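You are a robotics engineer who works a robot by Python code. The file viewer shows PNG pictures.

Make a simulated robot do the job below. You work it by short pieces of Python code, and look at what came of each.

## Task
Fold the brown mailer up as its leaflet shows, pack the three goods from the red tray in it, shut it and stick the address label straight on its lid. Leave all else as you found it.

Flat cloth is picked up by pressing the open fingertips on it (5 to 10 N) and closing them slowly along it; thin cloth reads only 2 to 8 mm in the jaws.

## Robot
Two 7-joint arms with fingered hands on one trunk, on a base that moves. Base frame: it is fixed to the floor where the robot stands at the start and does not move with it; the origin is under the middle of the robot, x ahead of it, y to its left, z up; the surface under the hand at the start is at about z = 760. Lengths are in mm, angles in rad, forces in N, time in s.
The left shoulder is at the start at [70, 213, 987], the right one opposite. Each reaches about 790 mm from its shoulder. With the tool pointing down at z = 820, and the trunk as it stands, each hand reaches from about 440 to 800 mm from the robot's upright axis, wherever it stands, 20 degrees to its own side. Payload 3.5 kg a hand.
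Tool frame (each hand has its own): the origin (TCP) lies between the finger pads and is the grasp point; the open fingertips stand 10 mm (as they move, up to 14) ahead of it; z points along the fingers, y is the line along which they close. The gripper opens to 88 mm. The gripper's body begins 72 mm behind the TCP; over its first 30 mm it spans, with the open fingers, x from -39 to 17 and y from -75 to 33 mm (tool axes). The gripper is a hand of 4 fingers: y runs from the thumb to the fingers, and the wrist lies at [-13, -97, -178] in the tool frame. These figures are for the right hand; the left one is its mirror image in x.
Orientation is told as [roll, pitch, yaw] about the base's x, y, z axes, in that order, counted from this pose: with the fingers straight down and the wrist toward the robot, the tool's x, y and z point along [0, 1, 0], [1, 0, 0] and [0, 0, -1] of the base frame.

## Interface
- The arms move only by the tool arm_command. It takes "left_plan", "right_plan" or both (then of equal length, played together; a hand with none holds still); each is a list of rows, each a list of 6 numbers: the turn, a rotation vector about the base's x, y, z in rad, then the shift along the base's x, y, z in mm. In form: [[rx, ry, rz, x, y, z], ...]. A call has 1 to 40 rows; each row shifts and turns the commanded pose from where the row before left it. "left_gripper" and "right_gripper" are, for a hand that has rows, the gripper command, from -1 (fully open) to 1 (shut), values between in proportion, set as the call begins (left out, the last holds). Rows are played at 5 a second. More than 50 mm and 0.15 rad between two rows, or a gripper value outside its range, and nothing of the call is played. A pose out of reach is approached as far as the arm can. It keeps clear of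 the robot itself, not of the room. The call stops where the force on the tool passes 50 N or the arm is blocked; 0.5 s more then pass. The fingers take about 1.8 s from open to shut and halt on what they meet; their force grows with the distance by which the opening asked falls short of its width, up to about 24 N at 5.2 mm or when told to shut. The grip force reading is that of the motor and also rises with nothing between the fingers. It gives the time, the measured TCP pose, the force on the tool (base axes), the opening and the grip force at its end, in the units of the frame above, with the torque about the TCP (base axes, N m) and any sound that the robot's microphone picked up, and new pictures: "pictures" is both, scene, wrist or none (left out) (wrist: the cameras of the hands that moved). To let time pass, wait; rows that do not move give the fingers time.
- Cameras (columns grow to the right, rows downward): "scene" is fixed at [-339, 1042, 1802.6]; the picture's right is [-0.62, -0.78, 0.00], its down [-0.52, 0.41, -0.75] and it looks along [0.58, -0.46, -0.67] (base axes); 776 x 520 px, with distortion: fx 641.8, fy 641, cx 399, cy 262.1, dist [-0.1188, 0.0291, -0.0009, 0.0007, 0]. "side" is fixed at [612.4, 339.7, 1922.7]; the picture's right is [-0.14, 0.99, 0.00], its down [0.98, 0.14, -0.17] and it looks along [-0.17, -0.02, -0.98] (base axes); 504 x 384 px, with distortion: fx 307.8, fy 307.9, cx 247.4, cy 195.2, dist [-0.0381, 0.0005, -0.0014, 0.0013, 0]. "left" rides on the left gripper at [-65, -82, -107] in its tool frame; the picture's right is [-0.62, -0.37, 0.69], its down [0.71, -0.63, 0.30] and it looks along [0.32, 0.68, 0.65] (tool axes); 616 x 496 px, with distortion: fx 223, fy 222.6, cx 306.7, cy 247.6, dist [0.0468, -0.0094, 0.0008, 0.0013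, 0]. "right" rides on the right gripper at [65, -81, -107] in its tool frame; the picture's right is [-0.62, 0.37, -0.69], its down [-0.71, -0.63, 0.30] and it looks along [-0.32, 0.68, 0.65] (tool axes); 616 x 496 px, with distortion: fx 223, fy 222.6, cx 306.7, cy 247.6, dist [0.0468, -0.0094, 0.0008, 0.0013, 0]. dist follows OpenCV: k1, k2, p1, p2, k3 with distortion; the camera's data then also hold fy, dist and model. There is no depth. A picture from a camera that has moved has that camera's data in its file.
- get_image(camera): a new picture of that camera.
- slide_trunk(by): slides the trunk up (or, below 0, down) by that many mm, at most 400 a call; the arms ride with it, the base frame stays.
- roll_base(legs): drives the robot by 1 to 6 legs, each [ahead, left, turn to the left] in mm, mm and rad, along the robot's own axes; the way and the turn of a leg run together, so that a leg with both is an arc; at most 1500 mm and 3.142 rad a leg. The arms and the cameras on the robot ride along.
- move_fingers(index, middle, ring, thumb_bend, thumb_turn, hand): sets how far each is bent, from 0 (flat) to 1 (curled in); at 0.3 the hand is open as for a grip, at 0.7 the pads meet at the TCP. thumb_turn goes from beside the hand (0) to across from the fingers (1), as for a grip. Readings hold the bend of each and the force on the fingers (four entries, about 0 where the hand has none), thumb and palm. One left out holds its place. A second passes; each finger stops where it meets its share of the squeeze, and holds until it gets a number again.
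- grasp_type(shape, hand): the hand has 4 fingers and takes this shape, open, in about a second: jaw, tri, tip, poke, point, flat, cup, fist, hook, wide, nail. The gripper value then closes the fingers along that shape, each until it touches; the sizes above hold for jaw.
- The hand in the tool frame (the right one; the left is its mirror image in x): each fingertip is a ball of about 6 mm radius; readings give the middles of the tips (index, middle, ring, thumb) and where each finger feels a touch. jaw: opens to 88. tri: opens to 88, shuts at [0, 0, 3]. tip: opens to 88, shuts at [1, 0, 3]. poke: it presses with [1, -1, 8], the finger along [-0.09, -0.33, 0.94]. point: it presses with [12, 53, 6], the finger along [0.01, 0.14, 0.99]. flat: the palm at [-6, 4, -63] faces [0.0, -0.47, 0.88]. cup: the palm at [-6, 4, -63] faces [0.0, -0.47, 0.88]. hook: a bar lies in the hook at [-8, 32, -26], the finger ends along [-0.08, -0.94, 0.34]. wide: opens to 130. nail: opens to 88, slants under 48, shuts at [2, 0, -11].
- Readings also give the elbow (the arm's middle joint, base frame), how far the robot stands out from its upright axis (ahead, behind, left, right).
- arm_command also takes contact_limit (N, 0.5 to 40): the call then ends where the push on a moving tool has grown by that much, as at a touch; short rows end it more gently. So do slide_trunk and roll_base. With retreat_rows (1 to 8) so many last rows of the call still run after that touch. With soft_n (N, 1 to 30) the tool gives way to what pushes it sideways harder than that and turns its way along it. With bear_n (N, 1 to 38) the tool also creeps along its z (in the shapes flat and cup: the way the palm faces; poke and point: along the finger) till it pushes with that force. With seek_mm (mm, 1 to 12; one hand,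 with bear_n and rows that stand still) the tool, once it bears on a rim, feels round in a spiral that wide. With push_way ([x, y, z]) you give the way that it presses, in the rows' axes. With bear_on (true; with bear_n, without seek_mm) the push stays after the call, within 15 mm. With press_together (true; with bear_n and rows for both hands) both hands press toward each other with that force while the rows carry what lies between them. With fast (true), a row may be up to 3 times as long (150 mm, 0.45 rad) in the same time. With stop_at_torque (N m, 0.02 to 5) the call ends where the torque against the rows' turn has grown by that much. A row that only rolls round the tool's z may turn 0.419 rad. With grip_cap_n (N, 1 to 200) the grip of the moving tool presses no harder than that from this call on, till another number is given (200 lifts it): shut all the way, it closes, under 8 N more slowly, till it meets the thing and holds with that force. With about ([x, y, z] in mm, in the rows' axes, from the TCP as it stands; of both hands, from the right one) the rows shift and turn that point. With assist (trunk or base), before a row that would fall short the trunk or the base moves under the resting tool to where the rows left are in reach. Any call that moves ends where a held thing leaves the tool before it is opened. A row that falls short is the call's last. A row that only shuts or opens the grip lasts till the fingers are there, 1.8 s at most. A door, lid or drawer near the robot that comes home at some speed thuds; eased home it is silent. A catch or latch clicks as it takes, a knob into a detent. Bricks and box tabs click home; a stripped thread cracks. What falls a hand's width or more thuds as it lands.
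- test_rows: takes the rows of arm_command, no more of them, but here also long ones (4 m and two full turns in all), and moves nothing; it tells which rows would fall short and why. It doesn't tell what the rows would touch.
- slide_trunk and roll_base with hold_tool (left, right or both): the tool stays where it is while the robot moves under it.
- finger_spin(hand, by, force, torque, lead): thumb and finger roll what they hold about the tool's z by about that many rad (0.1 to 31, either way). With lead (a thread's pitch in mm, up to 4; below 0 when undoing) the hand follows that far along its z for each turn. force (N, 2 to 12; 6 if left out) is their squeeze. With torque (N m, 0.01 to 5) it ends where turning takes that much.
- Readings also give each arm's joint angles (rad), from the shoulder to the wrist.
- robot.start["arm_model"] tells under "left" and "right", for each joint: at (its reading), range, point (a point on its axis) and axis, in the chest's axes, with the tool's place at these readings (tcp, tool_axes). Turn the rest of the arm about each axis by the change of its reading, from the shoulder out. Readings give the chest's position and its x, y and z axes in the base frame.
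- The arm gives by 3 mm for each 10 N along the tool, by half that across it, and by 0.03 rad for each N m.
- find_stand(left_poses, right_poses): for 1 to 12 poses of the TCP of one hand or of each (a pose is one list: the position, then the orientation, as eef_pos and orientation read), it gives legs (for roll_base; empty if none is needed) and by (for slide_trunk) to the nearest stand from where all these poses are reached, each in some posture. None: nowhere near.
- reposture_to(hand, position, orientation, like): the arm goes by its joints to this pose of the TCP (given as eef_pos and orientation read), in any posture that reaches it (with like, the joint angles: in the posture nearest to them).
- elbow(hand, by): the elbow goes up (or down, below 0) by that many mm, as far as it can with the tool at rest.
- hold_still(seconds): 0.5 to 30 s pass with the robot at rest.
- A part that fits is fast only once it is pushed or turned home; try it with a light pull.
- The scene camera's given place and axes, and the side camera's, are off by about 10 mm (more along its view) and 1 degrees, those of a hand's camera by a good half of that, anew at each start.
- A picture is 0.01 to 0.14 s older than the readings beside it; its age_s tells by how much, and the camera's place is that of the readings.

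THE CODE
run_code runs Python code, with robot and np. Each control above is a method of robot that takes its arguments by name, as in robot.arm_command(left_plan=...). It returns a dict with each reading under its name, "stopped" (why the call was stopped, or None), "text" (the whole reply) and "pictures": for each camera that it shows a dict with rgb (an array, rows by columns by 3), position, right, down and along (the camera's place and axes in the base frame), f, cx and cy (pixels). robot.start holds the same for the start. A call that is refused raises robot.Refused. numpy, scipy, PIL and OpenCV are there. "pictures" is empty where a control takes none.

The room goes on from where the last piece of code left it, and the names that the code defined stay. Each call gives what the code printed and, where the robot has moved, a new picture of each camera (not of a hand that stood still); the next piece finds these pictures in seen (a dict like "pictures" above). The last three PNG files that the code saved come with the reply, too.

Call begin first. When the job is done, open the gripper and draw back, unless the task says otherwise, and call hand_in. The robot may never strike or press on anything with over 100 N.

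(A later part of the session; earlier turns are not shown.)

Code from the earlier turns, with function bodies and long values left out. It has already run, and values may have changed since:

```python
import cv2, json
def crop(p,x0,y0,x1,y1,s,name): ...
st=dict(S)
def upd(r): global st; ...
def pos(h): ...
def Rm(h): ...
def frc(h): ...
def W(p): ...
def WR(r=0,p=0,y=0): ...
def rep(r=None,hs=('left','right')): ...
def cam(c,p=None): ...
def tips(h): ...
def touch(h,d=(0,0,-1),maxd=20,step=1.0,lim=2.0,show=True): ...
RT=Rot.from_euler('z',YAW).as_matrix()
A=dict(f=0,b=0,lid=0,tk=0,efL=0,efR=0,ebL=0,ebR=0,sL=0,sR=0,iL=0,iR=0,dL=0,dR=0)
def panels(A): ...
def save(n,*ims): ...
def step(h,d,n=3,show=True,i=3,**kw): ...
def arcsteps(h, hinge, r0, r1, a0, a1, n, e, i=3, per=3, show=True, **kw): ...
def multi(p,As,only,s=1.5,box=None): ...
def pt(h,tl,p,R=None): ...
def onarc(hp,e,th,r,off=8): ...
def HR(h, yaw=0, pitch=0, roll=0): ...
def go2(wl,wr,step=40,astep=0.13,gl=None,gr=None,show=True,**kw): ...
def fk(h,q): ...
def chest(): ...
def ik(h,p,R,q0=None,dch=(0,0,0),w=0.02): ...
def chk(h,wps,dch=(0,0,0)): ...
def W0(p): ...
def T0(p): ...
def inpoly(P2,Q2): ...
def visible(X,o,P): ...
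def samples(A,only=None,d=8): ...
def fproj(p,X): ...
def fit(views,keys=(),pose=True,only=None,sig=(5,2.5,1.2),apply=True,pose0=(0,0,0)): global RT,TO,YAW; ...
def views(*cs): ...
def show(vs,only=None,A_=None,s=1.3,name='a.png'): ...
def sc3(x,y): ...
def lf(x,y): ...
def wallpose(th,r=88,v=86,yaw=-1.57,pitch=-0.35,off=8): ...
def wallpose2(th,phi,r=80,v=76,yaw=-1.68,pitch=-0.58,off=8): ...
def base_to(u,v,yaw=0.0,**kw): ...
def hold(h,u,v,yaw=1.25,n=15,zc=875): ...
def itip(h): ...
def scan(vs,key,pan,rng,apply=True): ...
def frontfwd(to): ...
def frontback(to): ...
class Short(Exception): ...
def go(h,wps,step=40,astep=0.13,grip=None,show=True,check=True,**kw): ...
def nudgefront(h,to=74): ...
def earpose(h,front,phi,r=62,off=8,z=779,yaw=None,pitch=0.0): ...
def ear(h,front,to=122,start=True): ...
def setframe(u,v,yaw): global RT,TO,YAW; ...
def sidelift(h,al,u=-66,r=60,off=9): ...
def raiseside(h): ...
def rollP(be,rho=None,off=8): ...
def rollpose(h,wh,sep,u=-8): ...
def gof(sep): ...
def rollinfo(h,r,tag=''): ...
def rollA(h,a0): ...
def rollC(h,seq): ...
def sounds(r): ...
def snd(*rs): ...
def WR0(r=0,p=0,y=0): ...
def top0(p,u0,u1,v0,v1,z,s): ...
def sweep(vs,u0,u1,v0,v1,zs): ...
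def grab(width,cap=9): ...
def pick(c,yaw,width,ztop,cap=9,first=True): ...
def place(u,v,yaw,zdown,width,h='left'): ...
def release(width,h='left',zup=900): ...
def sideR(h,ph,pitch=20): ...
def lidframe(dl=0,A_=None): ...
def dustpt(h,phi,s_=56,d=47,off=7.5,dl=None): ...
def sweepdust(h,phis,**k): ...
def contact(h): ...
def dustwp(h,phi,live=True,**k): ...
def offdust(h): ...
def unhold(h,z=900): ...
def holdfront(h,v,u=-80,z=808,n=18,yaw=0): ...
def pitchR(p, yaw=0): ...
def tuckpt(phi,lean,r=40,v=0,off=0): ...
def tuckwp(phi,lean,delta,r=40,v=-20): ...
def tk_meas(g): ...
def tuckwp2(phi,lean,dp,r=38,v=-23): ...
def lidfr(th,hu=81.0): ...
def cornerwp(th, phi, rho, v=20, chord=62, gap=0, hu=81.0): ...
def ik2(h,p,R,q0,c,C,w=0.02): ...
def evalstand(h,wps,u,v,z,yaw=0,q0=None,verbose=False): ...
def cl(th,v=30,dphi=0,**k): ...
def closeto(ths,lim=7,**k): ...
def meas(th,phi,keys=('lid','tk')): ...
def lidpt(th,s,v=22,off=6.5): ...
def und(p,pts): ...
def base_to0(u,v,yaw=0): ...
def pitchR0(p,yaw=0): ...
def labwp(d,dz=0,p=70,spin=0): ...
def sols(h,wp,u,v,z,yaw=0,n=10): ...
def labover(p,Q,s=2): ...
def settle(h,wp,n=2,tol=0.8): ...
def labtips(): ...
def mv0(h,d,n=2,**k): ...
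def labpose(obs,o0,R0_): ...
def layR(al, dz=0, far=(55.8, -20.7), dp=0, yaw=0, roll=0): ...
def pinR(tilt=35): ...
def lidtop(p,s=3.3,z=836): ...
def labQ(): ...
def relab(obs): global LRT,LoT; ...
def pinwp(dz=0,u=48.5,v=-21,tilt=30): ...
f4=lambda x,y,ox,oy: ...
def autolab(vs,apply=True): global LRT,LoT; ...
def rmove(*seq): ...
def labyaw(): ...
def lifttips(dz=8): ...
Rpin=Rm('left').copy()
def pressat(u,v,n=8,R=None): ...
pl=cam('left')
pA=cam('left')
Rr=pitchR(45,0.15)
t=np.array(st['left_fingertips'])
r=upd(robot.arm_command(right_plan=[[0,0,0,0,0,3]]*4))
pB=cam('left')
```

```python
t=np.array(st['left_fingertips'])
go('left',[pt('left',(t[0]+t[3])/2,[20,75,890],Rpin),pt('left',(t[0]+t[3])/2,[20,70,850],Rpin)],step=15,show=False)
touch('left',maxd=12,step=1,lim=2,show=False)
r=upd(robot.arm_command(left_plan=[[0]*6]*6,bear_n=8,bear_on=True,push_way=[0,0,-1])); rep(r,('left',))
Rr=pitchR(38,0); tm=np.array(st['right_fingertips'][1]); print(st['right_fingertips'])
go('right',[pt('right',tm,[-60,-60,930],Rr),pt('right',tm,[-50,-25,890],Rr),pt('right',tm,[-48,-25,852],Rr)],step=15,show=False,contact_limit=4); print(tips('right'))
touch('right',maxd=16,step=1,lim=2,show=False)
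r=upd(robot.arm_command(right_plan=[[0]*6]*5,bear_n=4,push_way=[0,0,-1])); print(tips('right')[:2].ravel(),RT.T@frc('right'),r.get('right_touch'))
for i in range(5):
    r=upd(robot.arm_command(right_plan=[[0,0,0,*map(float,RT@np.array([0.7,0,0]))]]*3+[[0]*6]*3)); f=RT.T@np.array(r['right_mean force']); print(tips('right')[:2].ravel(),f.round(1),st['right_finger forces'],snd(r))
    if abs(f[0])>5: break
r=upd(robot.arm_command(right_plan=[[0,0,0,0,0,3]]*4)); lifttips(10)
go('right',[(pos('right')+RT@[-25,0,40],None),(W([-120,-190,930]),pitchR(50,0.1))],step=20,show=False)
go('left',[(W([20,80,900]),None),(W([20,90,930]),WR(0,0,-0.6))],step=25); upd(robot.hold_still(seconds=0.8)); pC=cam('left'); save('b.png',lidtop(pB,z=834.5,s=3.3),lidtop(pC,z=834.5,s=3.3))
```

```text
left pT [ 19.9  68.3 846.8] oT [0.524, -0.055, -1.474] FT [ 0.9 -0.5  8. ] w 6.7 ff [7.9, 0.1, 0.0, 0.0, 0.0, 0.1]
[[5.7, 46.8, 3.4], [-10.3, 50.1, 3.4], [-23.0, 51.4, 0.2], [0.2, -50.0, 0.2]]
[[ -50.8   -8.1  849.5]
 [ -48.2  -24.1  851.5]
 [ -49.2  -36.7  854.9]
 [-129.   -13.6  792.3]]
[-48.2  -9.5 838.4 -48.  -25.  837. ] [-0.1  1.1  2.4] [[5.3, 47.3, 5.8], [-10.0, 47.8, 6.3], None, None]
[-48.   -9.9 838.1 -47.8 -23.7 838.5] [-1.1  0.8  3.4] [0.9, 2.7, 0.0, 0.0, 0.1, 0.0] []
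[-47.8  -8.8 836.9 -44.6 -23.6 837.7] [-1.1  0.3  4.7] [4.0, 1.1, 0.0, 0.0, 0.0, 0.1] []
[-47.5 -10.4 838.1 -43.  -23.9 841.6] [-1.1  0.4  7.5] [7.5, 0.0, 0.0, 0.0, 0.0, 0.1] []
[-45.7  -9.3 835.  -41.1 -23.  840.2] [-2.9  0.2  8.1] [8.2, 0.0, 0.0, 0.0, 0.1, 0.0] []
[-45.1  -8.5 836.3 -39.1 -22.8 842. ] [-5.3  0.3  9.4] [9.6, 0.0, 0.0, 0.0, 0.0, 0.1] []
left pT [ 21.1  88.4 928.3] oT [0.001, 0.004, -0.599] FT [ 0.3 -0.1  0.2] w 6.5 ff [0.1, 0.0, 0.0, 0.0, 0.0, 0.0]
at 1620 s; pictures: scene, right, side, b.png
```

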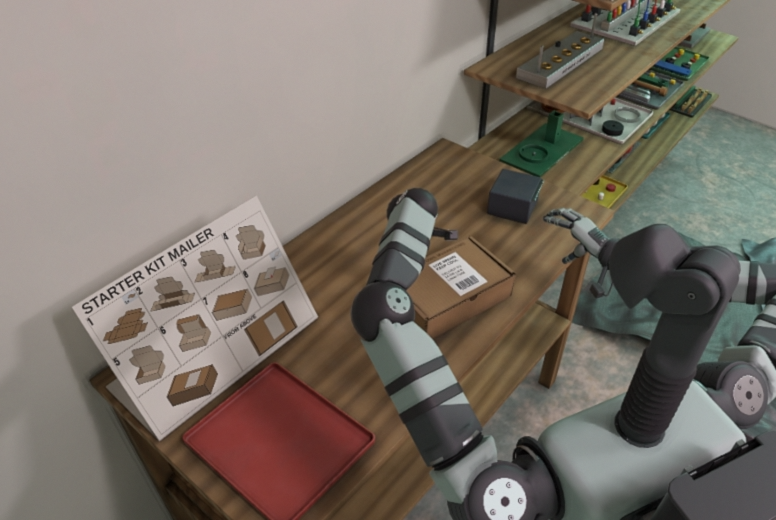

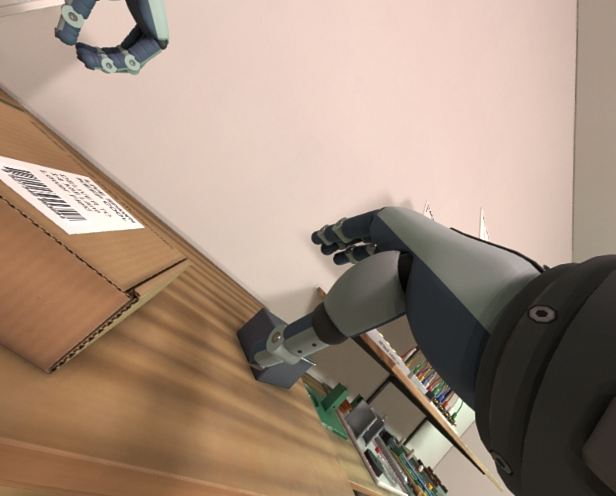

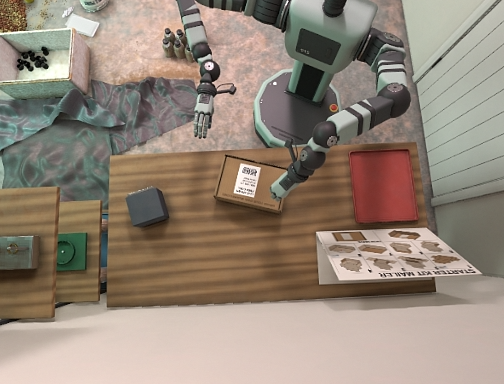

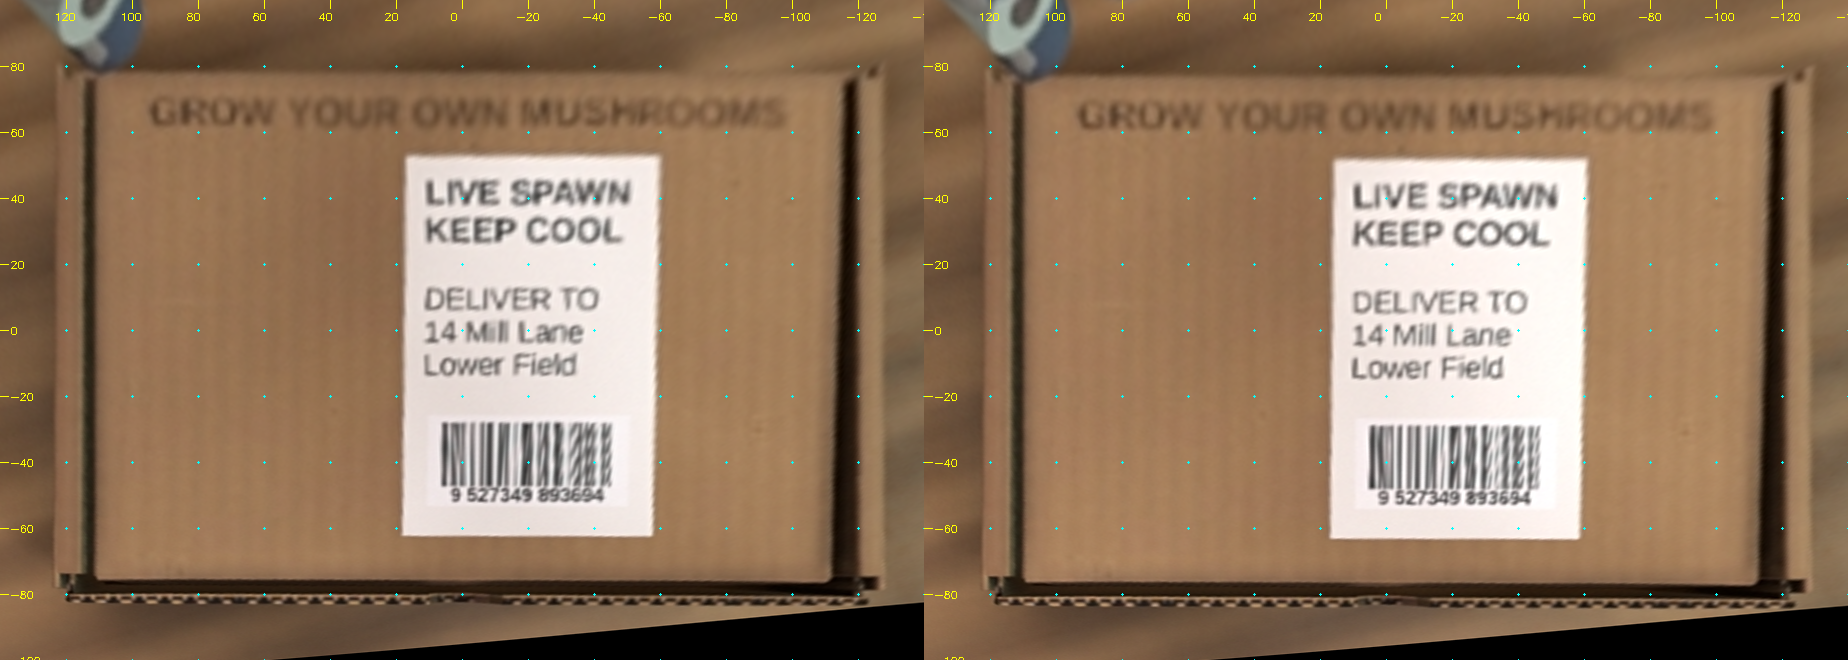

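```python
go('left',[(W([-20,200,950]),pinR(30)),(W([-60,300,940]),sideR('left',25,35))],step=30,grip=-1,grip_cap_n=200)
upd(robot.arm_command(right_plan=[[0]*6]*4,right_gripper=-1,grip_cap_n=200))
r=upd(robot.roll_base(legs=[[-120,0,0]])); print(r['stopped'])
r=upd(robot.hold_still(seconds=15)); print(snd(r)); rep(r)
vs=views('left','right','scene'); A.update(f=87,b=90,lid=91,tk=90)
fit(vs,keys=('lid','f','sL','sR'),only=['f','b','lid','brL','brR','sL','sR'],sig=(3,2,1.2)); print('theta',180-A['b']-A['lid'])
s0=robot.start['pictures']['scene']['rgb']; s1=cam('scene')['rgb']; save('a.png',s0,s1)
crop(cam('scene'),360,210,540,350,6,'b.png')
d0=robot.start['pictures']['side']['rgb']; d1=cam('side')['rgb']; save('c.png',cv2.resize(d0,None,fx=1.7,fy=1.7),cv2.resize(d1,None,fx=1.7,fy=1.7))
```

```text
left pT [-58.8 301.5 940.4] oT [-0.959, 0.002, 0.441] FT [ 1.  -0.  -0.4] w 82.5 ff [0.1, 0.1, 0.0, 0.0, 0.0, 0.0]
None
[]
left pT [-177.8  325.3  940.5] oT [-0.957, 0.0, 0.437] FT [-0.3 -0.6  0.4] w 82.5 ff [0.1, 0.0, 0.0, 0.0, 0.0, 0.0]
right pT [-240.1 -167.2  931.7] oT [0.002, -0.875, 0.09] FT [-0.5  1.3 -0.4] w 80.8 ff [0.0, 0.0, 0.0, 0.0, 0.1, 0.1]
fit du,dv -0.7 -5.0 dyaw -0.004 {'lid': 91.3, 'f': 90.0, 'sL': 86.2, 'sR': 96.2} score 0.64
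box in table frame [-61.8  -1.2] -0.277
theta -1.3275810315331853
at 1650 s; pictures: scene, right, left, side, a.png, b.png, c.png
```

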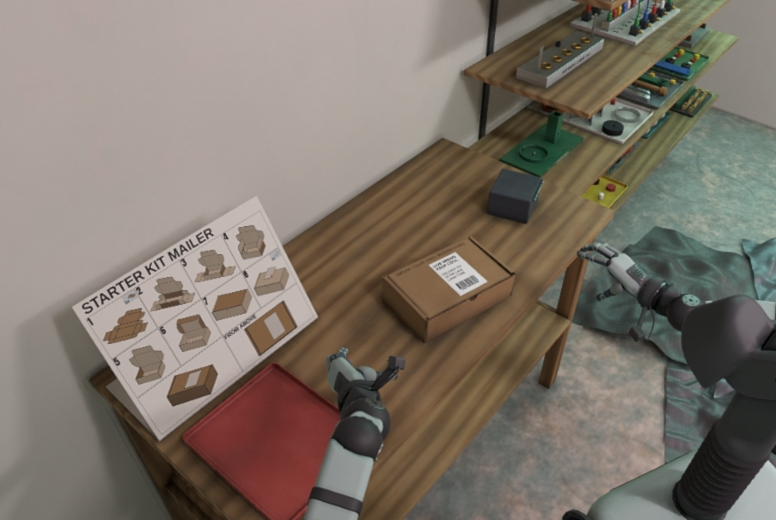

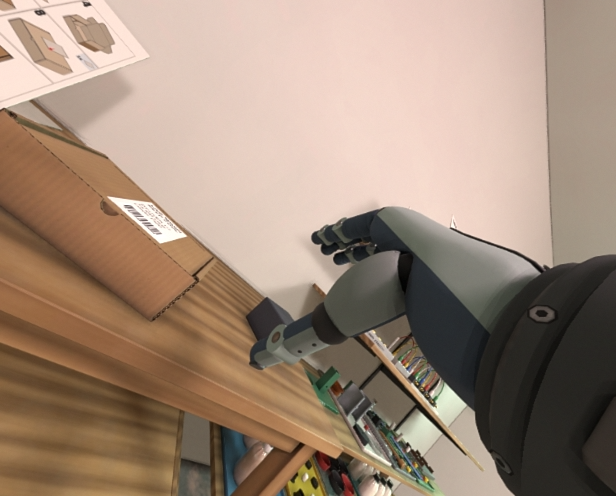

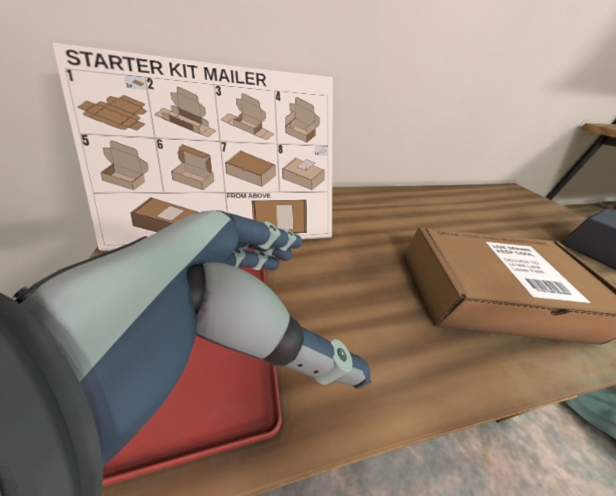

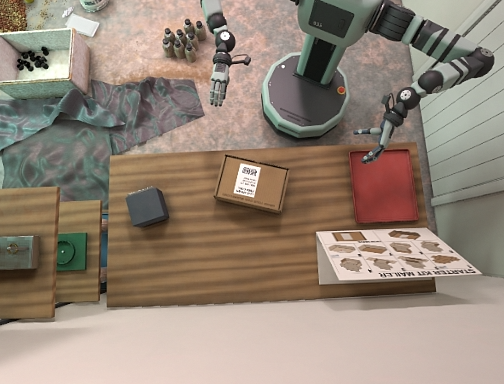

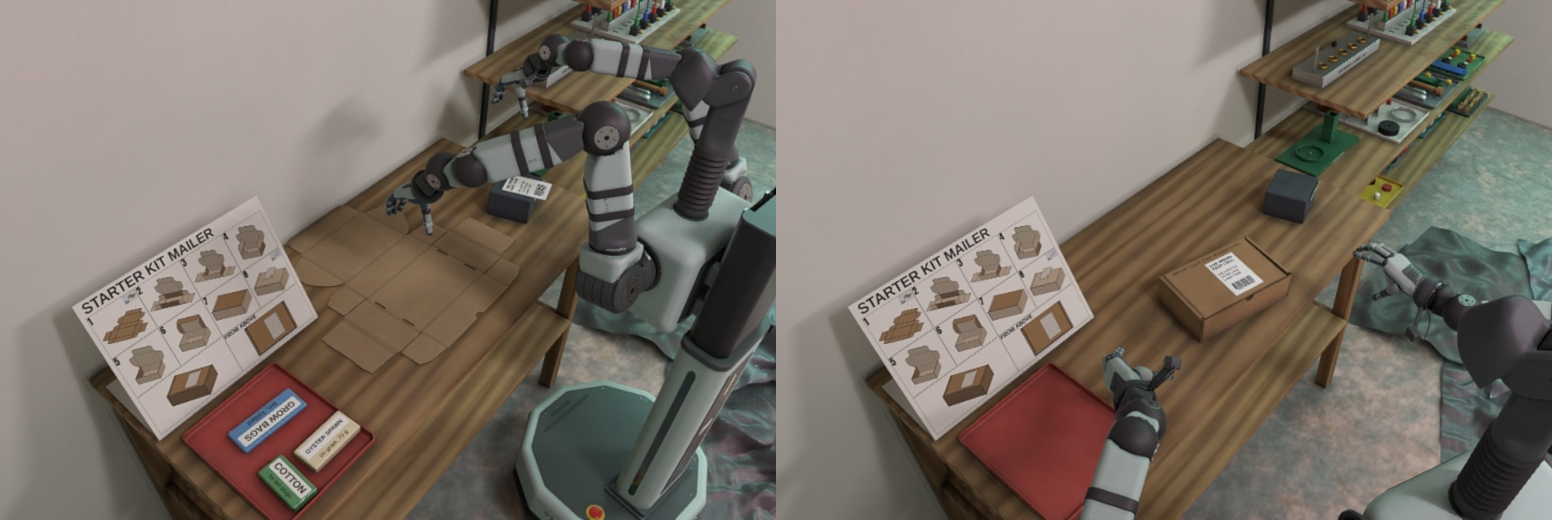

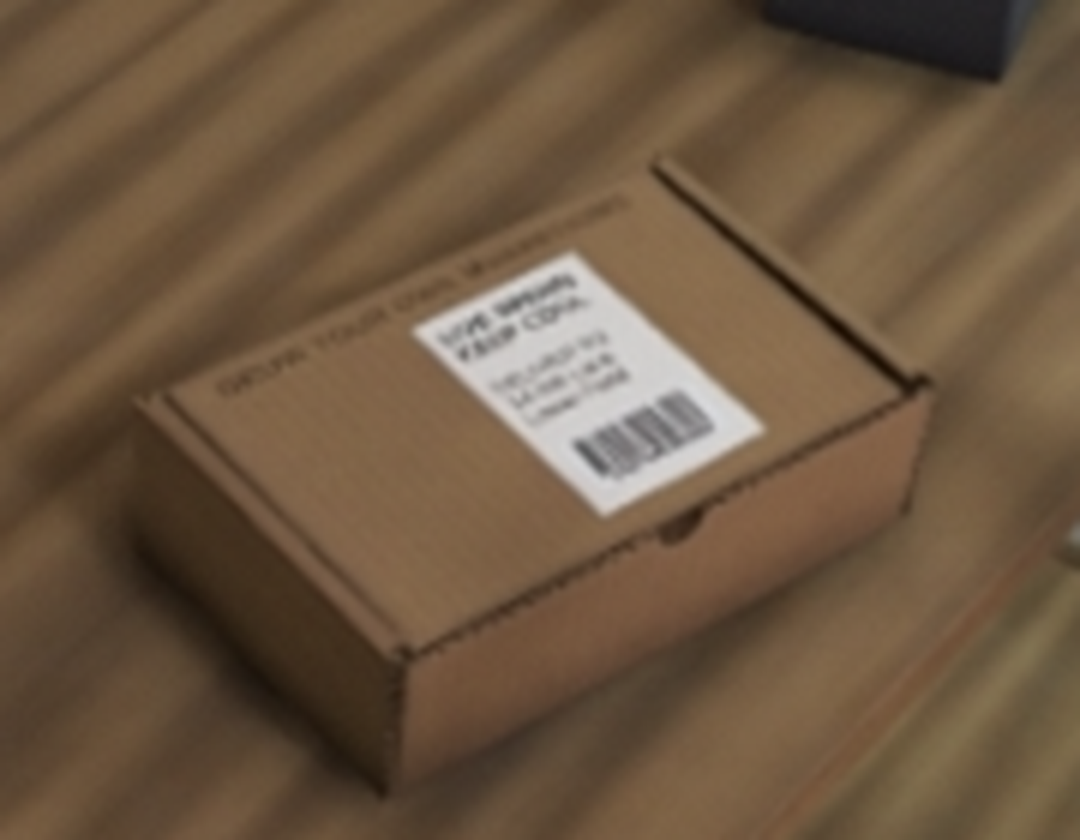

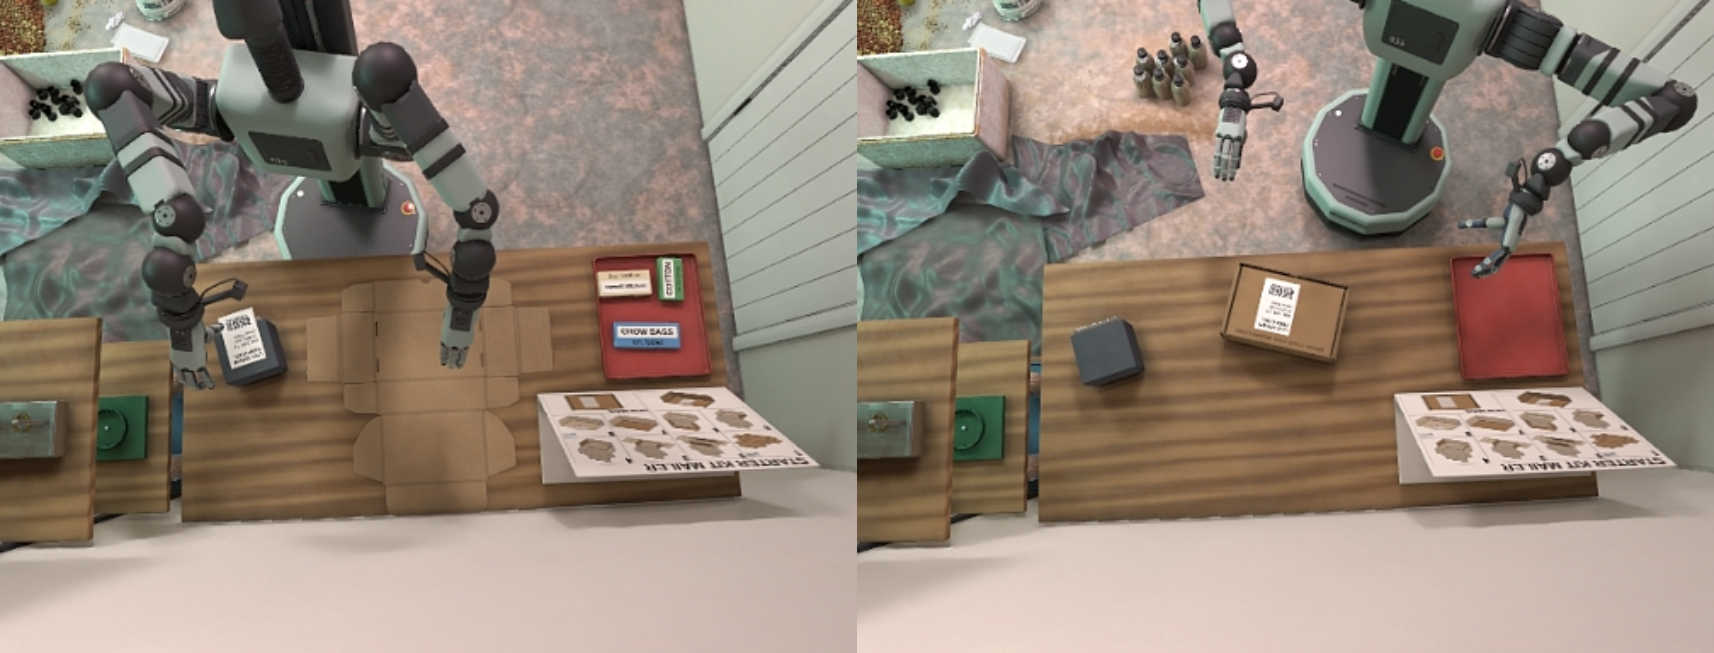

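Request:
hand_in()

```text
Handed in.
```

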